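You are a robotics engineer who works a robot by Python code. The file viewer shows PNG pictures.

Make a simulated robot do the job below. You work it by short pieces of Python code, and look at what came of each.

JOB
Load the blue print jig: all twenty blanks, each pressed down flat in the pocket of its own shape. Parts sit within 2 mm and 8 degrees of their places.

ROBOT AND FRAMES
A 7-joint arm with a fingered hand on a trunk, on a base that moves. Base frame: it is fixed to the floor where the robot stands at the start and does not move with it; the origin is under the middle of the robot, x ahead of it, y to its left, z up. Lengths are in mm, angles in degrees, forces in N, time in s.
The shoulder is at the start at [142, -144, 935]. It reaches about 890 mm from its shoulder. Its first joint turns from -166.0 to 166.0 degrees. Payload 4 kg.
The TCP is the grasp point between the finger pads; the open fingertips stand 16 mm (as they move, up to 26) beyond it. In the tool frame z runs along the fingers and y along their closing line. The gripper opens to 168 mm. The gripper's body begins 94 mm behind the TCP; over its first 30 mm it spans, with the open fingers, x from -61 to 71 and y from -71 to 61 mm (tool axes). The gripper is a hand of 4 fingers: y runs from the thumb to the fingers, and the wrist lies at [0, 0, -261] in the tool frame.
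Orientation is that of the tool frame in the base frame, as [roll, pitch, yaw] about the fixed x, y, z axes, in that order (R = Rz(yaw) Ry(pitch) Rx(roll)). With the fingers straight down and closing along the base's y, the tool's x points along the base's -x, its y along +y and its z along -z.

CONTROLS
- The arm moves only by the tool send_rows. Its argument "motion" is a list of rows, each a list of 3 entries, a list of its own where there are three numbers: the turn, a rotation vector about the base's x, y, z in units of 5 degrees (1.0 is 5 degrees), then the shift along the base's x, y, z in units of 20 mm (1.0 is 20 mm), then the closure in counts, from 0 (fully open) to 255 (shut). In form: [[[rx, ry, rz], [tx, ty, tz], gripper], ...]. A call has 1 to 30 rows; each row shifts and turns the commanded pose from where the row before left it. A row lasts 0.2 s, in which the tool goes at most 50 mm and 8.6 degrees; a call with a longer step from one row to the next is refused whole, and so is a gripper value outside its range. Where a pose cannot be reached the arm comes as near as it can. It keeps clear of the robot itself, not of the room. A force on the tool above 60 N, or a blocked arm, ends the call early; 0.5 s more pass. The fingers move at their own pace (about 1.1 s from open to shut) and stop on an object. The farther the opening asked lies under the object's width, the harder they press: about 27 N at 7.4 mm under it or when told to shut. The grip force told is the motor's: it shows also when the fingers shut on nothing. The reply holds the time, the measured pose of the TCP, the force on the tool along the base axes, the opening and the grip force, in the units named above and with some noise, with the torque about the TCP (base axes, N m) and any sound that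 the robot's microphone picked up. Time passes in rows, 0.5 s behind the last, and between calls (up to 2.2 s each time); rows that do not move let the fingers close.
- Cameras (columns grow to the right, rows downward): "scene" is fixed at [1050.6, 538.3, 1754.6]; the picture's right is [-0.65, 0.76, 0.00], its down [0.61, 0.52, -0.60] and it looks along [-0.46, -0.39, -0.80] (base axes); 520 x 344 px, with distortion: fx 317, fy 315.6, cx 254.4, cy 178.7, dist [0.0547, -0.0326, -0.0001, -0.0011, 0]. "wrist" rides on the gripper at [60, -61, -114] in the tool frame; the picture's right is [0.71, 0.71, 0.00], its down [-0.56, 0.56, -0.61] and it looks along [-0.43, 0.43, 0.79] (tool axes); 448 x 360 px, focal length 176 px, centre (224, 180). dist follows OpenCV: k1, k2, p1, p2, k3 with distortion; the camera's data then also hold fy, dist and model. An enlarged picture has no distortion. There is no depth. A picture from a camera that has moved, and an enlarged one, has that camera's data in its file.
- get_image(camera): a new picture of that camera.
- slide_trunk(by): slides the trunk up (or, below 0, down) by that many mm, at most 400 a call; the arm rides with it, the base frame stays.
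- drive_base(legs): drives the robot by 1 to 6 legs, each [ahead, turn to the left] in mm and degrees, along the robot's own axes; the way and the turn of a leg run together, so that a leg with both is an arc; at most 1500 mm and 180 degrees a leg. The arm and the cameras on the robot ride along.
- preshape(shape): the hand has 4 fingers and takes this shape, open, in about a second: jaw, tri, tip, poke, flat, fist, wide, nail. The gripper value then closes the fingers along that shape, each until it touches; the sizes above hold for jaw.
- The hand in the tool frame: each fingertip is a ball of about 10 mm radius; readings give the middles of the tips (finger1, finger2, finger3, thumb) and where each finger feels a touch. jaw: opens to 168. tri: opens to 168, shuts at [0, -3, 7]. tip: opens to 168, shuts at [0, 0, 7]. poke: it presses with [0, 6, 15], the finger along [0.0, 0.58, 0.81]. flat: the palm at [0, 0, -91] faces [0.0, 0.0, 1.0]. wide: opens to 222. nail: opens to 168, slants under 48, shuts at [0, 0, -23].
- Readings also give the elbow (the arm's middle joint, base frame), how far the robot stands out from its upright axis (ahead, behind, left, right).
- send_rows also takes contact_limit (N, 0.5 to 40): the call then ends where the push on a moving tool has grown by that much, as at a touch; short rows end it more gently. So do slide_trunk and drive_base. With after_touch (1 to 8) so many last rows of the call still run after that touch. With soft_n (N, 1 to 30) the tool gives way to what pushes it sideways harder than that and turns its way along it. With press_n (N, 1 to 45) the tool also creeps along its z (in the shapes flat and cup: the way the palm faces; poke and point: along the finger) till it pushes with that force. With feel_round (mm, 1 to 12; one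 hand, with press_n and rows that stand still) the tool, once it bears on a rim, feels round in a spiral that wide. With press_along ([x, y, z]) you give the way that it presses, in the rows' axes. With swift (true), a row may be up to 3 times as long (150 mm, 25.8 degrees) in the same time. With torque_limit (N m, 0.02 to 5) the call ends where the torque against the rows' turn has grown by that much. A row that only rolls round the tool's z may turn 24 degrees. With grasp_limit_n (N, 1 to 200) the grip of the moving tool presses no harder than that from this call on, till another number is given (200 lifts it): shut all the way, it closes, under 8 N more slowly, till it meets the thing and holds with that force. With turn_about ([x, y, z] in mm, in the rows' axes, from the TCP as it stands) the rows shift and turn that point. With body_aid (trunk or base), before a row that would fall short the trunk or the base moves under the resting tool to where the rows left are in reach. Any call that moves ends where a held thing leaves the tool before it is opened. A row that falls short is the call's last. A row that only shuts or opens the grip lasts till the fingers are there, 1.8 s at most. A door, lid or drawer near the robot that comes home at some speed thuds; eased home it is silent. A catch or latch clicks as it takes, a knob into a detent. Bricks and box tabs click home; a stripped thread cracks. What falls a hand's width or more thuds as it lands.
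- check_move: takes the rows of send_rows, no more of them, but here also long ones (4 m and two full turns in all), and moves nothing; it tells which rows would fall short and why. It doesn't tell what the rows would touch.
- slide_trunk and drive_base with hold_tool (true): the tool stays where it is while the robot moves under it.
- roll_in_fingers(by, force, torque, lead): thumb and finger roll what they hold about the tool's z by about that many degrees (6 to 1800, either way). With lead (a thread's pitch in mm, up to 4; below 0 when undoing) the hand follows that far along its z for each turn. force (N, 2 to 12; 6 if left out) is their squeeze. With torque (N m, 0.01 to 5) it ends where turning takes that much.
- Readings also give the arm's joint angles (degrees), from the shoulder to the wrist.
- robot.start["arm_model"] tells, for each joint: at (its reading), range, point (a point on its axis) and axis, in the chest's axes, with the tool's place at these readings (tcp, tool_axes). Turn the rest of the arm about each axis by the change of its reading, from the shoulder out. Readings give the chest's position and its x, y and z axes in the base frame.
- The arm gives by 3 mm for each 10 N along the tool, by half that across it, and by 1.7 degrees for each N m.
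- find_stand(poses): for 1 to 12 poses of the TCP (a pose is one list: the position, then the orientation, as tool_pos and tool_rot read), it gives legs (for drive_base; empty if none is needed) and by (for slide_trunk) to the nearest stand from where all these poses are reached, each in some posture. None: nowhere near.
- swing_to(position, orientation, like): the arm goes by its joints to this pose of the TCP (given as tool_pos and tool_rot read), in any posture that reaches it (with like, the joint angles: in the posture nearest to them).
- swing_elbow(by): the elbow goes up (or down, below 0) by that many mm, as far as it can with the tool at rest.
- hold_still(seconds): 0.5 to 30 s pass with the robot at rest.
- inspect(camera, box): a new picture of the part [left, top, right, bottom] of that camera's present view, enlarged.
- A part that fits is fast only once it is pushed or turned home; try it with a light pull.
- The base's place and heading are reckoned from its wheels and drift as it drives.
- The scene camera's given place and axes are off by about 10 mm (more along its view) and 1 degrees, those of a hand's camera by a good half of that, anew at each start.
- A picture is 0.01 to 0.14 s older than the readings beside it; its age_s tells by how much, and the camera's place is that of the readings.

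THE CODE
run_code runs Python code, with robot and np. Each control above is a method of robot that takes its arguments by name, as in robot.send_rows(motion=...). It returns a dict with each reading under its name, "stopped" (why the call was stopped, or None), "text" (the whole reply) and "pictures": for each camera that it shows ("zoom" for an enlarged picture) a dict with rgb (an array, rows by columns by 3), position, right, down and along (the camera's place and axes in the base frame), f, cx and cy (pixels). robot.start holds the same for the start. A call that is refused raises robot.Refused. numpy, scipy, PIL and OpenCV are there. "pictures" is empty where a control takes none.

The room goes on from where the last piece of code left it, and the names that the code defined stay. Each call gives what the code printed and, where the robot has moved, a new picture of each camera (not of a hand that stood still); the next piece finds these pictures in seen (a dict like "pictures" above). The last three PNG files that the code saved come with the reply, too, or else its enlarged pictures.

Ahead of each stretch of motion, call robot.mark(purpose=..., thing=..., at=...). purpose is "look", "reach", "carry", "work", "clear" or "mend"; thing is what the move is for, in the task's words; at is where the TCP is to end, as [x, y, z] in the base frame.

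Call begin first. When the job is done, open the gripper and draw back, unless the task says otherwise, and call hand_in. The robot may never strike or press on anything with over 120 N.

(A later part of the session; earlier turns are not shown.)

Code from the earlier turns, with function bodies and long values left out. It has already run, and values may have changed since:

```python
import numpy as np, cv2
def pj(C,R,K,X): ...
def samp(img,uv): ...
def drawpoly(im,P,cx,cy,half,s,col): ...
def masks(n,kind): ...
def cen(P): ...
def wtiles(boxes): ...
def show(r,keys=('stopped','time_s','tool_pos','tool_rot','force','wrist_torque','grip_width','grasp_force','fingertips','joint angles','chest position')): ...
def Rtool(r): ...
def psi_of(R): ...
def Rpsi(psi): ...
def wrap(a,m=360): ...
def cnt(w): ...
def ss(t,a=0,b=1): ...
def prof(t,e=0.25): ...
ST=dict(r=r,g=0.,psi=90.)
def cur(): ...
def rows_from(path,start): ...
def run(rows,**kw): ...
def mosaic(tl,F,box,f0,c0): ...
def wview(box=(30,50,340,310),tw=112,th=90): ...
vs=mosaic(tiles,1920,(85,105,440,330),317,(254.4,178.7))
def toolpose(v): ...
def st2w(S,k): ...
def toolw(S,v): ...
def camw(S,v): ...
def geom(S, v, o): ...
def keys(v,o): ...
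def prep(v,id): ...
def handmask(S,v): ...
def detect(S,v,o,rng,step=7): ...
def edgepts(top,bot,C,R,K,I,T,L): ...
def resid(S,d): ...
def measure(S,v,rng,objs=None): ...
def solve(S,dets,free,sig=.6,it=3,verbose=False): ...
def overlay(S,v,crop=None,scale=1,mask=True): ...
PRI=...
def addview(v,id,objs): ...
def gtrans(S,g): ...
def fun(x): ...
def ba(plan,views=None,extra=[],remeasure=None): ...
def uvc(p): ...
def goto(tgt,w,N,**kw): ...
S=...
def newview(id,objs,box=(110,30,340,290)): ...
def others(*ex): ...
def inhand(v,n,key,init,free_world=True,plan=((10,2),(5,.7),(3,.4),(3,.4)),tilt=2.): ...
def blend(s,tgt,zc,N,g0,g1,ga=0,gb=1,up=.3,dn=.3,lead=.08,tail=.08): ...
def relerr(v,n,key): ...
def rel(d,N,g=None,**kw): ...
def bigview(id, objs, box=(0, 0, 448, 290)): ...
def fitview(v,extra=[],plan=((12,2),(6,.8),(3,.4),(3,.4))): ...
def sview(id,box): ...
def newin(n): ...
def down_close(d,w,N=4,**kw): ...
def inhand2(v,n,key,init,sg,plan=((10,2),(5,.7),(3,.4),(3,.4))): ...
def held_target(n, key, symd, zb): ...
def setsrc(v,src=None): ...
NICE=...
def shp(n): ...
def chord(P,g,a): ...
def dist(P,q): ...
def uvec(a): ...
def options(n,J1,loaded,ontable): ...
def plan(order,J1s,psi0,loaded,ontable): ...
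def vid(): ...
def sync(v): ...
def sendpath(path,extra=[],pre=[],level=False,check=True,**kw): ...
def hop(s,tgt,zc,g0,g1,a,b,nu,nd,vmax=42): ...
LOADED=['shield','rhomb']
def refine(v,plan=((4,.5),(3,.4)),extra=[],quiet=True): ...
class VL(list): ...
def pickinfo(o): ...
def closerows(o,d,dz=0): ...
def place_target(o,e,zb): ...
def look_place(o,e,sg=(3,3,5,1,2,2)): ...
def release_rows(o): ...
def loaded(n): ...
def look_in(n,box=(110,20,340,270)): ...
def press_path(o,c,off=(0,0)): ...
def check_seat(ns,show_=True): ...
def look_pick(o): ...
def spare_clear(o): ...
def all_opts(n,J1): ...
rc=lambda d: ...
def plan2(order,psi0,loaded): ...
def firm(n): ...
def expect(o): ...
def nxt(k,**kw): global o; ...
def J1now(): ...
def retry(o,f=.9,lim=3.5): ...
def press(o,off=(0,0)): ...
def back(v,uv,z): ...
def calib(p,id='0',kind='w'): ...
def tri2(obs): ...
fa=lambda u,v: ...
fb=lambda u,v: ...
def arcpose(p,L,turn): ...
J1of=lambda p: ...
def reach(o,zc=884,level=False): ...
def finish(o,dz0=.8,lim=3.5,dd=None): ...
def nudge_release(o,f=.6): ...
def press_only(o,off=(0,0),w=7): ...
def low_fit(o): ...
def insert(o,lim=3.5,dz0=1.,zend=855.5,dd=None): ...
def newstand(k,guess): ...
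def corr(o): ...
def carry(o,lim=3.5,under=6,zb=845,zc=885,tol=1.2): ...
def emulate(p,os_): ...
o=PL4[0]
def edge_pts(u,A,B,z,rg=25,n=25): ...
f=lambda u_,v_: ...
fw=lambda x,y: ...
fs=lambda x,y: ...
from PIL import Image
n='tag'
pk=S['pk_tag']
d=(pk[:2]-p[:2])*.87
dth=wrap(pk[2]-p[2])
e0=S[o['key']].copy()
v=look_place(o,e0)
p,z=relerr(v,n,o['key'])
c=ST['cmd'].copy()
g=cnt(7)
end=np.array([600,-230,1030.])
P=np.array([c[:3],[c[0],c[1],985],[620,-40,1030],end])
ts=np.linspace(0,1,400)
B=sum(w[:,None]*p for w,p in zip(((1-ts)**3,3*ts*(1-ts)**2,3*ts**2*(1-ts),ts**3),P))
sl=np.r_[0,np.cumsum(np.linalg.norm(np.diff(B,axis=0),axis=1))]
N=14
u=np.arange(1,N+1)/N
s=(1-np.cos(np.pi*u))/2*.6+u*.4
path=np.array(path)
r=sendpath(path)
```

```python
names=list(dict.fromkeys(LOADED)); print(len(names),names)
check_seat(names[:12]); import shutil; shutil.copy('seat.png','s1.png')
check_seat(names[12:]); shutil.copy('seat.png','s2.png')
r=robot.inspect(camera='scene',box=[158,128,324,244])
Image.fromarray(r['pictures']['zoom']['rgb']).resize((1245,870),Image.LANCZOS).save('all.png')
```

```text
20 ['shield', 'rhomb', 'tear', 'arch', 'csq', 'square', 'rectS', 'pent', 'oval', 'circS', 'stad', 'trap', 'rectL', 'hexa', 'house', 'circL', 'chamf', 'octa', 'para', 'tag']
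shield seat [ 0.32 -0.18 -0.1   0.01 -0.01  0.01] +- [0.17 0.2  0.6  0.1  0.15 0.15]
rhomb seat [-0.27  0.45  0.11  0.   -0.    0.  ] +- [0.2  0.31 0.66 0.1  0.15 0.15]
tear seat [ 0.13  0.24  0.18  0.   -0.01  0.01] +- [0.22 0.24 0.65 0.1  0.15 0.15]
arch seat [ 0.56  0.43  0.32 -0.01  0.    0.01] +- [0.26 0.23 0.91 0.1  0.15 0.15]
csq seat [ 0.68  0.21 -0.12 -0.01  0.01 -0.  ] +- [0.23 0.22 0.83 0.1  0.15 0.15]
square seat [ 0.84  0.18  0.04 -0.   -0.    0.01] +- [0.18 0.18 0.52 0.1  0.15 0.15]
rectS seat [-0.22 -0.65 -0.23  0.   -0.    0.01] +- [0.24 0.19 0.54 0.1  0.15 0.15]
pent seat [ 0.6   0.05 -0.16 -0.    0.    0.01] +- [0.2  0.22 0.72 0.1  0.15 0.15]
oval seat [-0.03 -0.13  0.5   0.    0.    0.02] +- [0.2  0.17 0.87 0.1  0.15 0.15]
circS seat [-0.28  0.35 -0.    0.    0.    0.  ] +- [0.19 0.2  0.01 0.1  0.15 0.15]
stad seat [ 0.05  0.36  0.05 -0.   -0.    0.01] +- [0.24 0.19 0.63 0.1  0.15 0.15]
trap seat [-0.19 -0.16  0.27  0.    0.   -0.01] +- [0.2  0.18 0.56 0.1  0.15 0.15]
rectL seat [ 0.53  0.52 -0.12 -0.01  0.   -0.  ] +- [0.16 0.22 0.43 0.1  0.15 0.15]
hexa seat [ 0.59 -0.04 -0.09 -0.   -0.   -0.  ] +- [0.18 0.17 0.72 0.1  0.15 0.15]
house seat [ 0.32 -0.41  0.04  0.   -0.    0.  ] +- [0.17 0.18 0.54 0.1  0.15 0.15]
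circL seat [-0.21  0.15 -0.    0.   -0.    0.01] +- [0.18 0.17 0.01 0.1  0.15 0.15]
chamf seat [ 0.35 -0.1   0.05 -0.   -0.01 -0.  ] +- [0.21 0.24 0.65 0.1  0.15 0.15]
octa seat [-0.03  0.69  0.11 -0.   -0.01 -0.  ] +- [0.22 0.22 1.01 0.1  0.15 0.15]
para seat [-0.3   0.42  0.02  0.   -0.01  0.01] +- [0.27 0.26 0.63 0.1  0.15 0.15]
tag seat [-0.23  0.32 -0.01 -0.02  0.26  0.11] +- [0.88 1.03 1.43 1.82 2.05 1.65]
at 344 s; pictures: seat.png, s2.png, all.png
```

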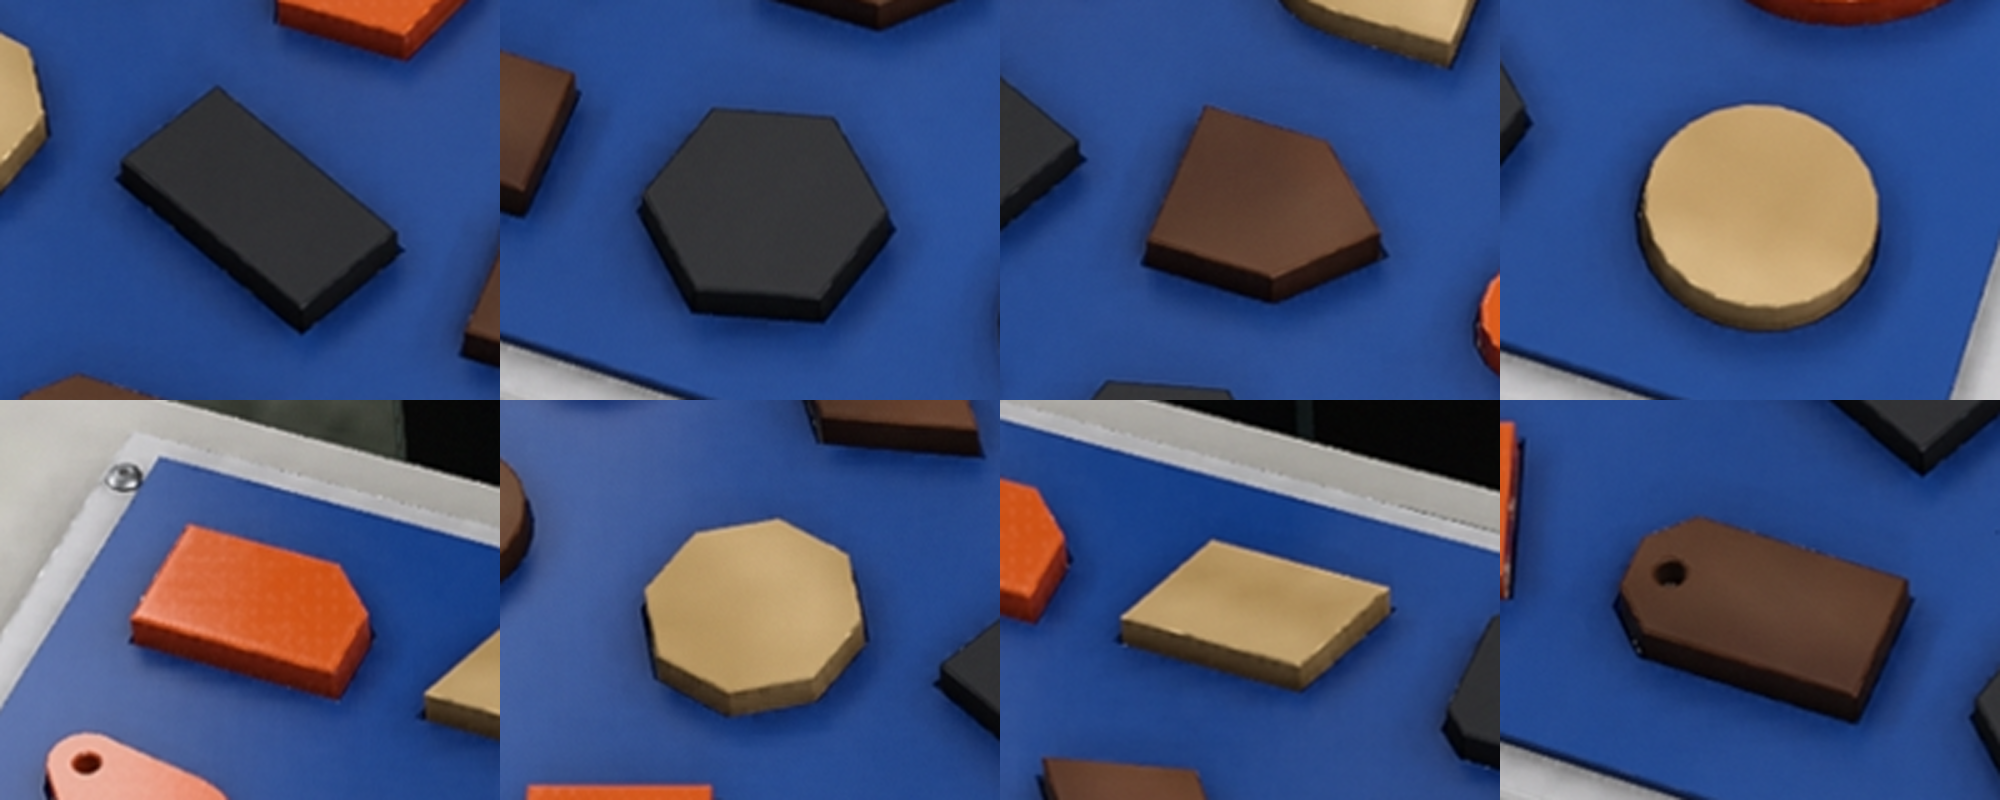

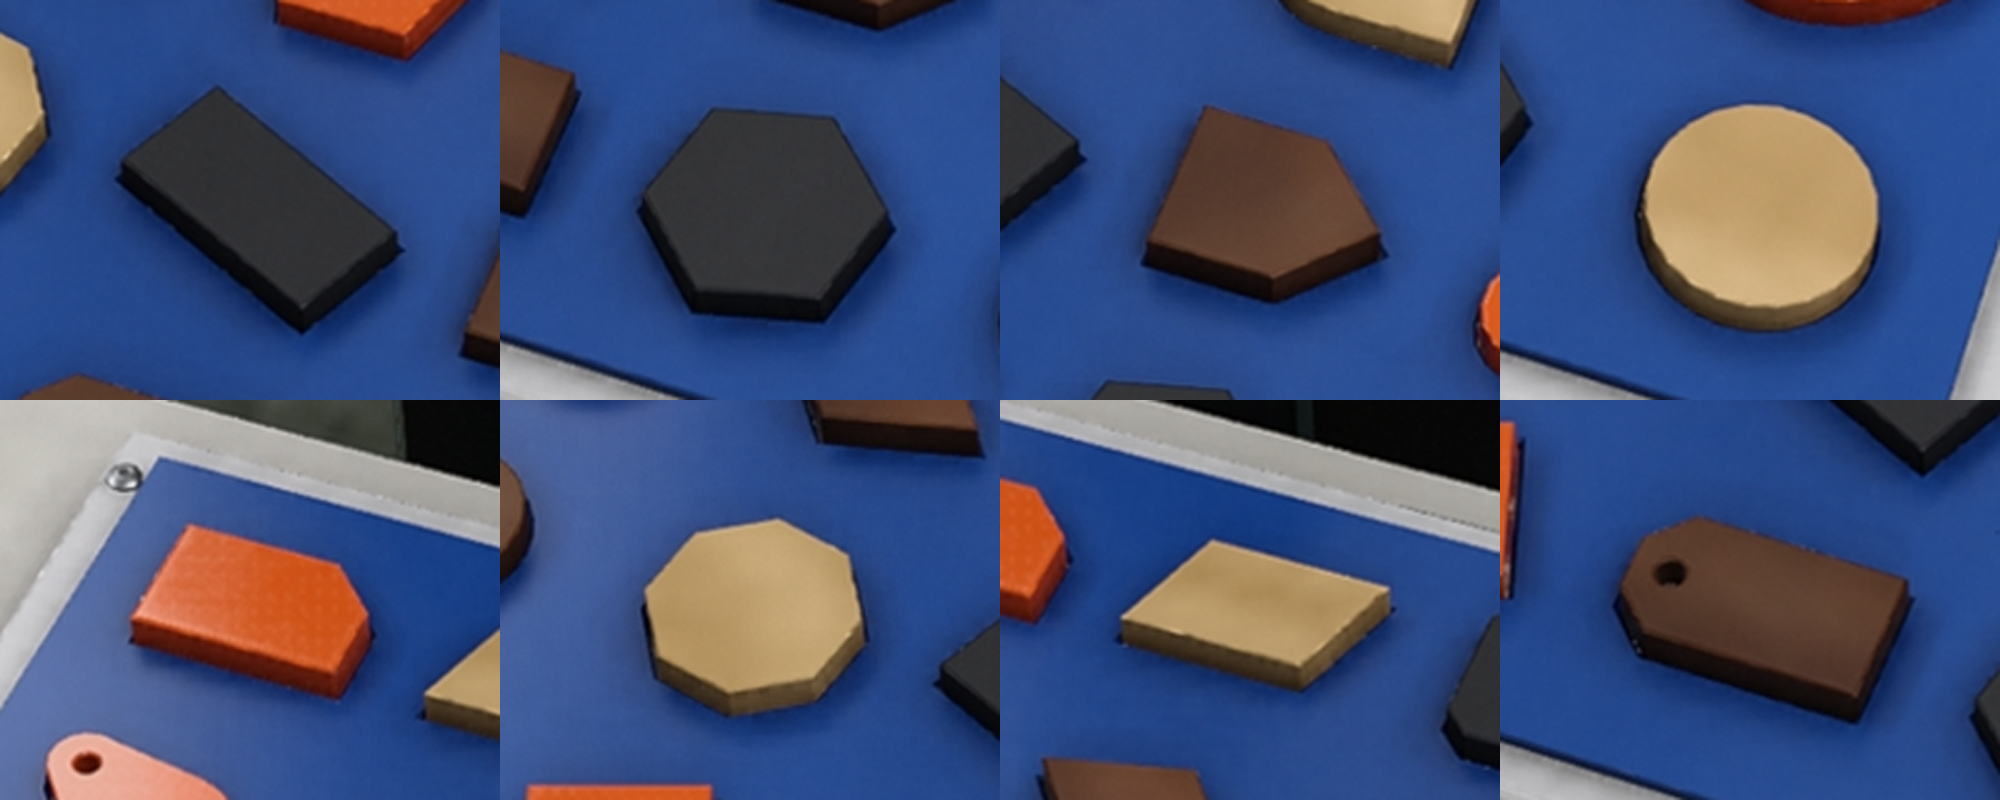

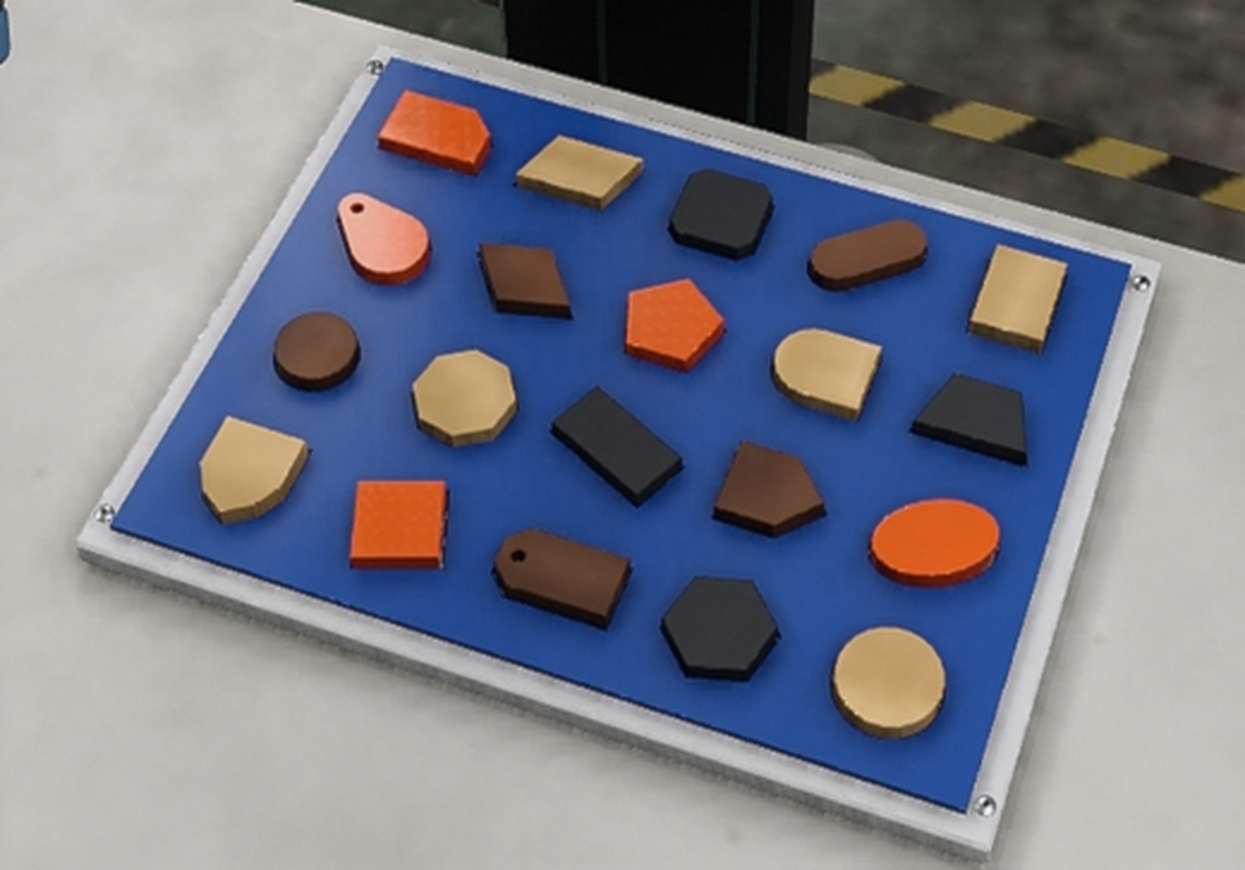

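```python
import copy
PR0=copy.deepcopy(PRI); S0=copy.deepcopy(S)
for n in names:
    k='in_'+n; m=np.r_[S['pk_'+n][:2],PRI[k][0][2],0,0,0]
    PRI[k]=(m.copy(),np.array([5,5,.01 if n[:4]=='circ' else 10,.01,.01,.01])); S[k]=m.copy()
    C,R=camw(S,vs); X=np.r_[S['pk_'+n][:2],845]; Y=R@(X-C); u=254.4+317*Y[0]/Y[2];w=178.7+317*Y[1]/Y[2]
    sv=sview(vid(),(int(u-43),int(w-28),int(u-43)+86,int(w-28)+57)); sv['objs']=[('i',n)]
    for rng in (7,5,3):
        measure(S,sv,rng); sd=solve(S,sv['det'],[k],.4,2)
    e=S[k]-m; print(f"{n:7s} off {np.hypot(*e[:2]):.2f} mm  {e[:2].round(2)}  turn {e[2]:.1f}")
Image.open('s1.png').save('first12.png')
```

```text
shield  off 0.40 mm  [ 0.32 -0.24]  turn -0.2
rhomb   off 0.53 mm  [-0.28  0.45]  turn 0.1
tear    off 0.25 mm  [0.11 0.23]  turn 0.2
arch    off 0.76 mm  [0.62 0.43]  turn 0.6
csq     off 0.74 mm  [0.7  0.23]  turn -0.2
square  off 0.88 mm  [0.86 0.19]  turn 0.0
rectS   off 0.71 mm  [-0.23 -0.67]  turn -0.3
pent    off 0.63 mm  [0.62 0.05]  turn -0.2
oval    off 0.16 mm  [-0.01 -0.16]  turn 0.7
circS   off 0.46 mm  [-0.29  0.36]  turn 0.0
stad    off 0.37 mm  [0.04 0.37]  turn 0.1
trap    off 0.27 mm  [-0.2  -0.18]  turn 0.3
rectL   off 0.77 mm  [0.55 0.55]  turn -0.1
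hexa    off 0.62 mm  [ 0.62 -0.04]  turn -0.1
house   off 0.55 mm  [ 0.33 -0.44]  turn 0.0
circL   off 0.27 mm  [-0.21  0.17]  turn -0.0
chamf   off 0.38 mm  [ 0.36 -0.1 ]  turn 0.1
octa    off 0.73 mm  [-0.05  0.73]  turn 0.3
para    off 0.55 mm  [-0.32  0.45]  turn 0.0
tag     off 0.44 mm  [-0.24  0.37]  turn 0.1
at 344 s; pictures: first12.png
```

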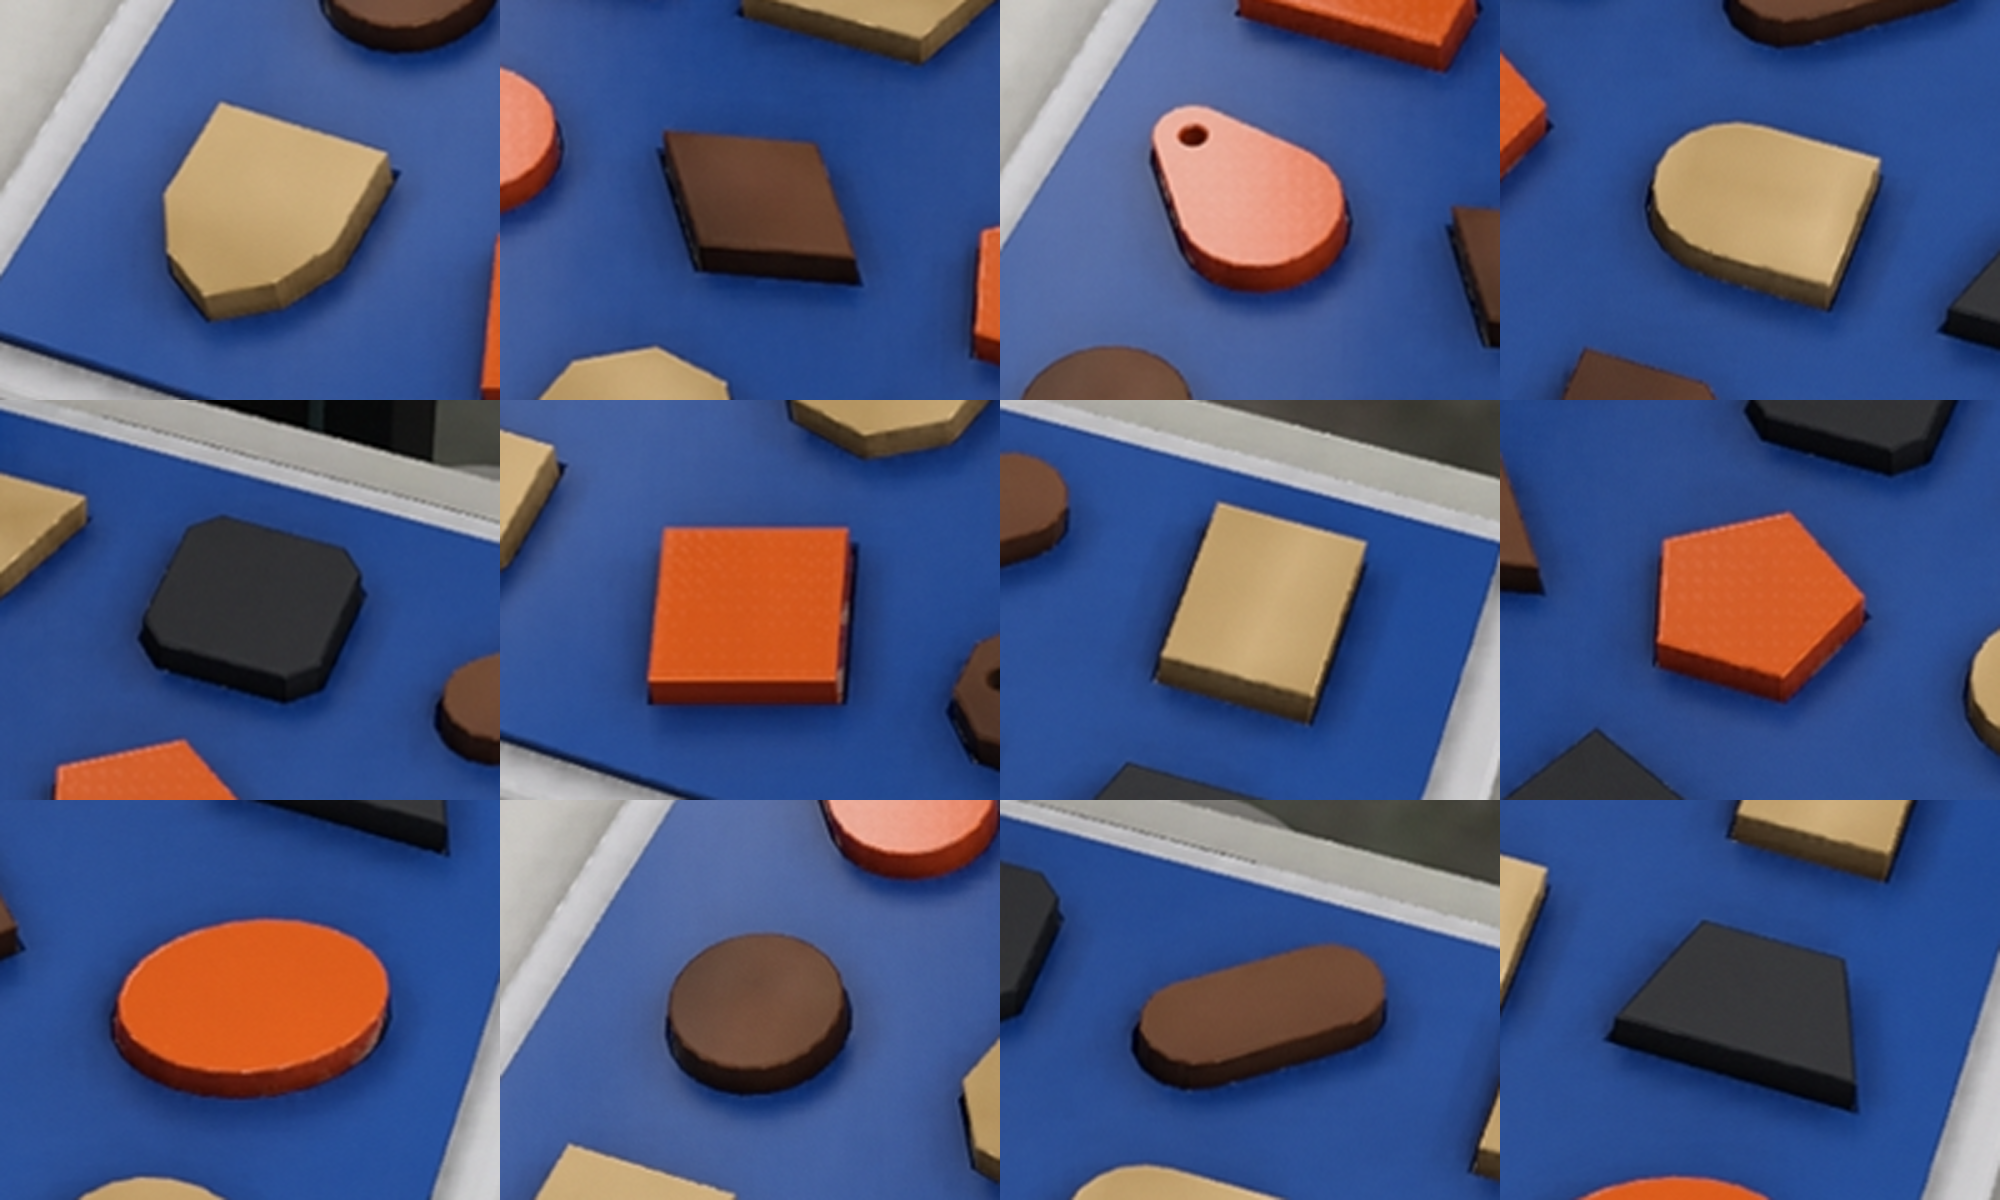

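Request:
hand_in()

```text
Handed in.
```

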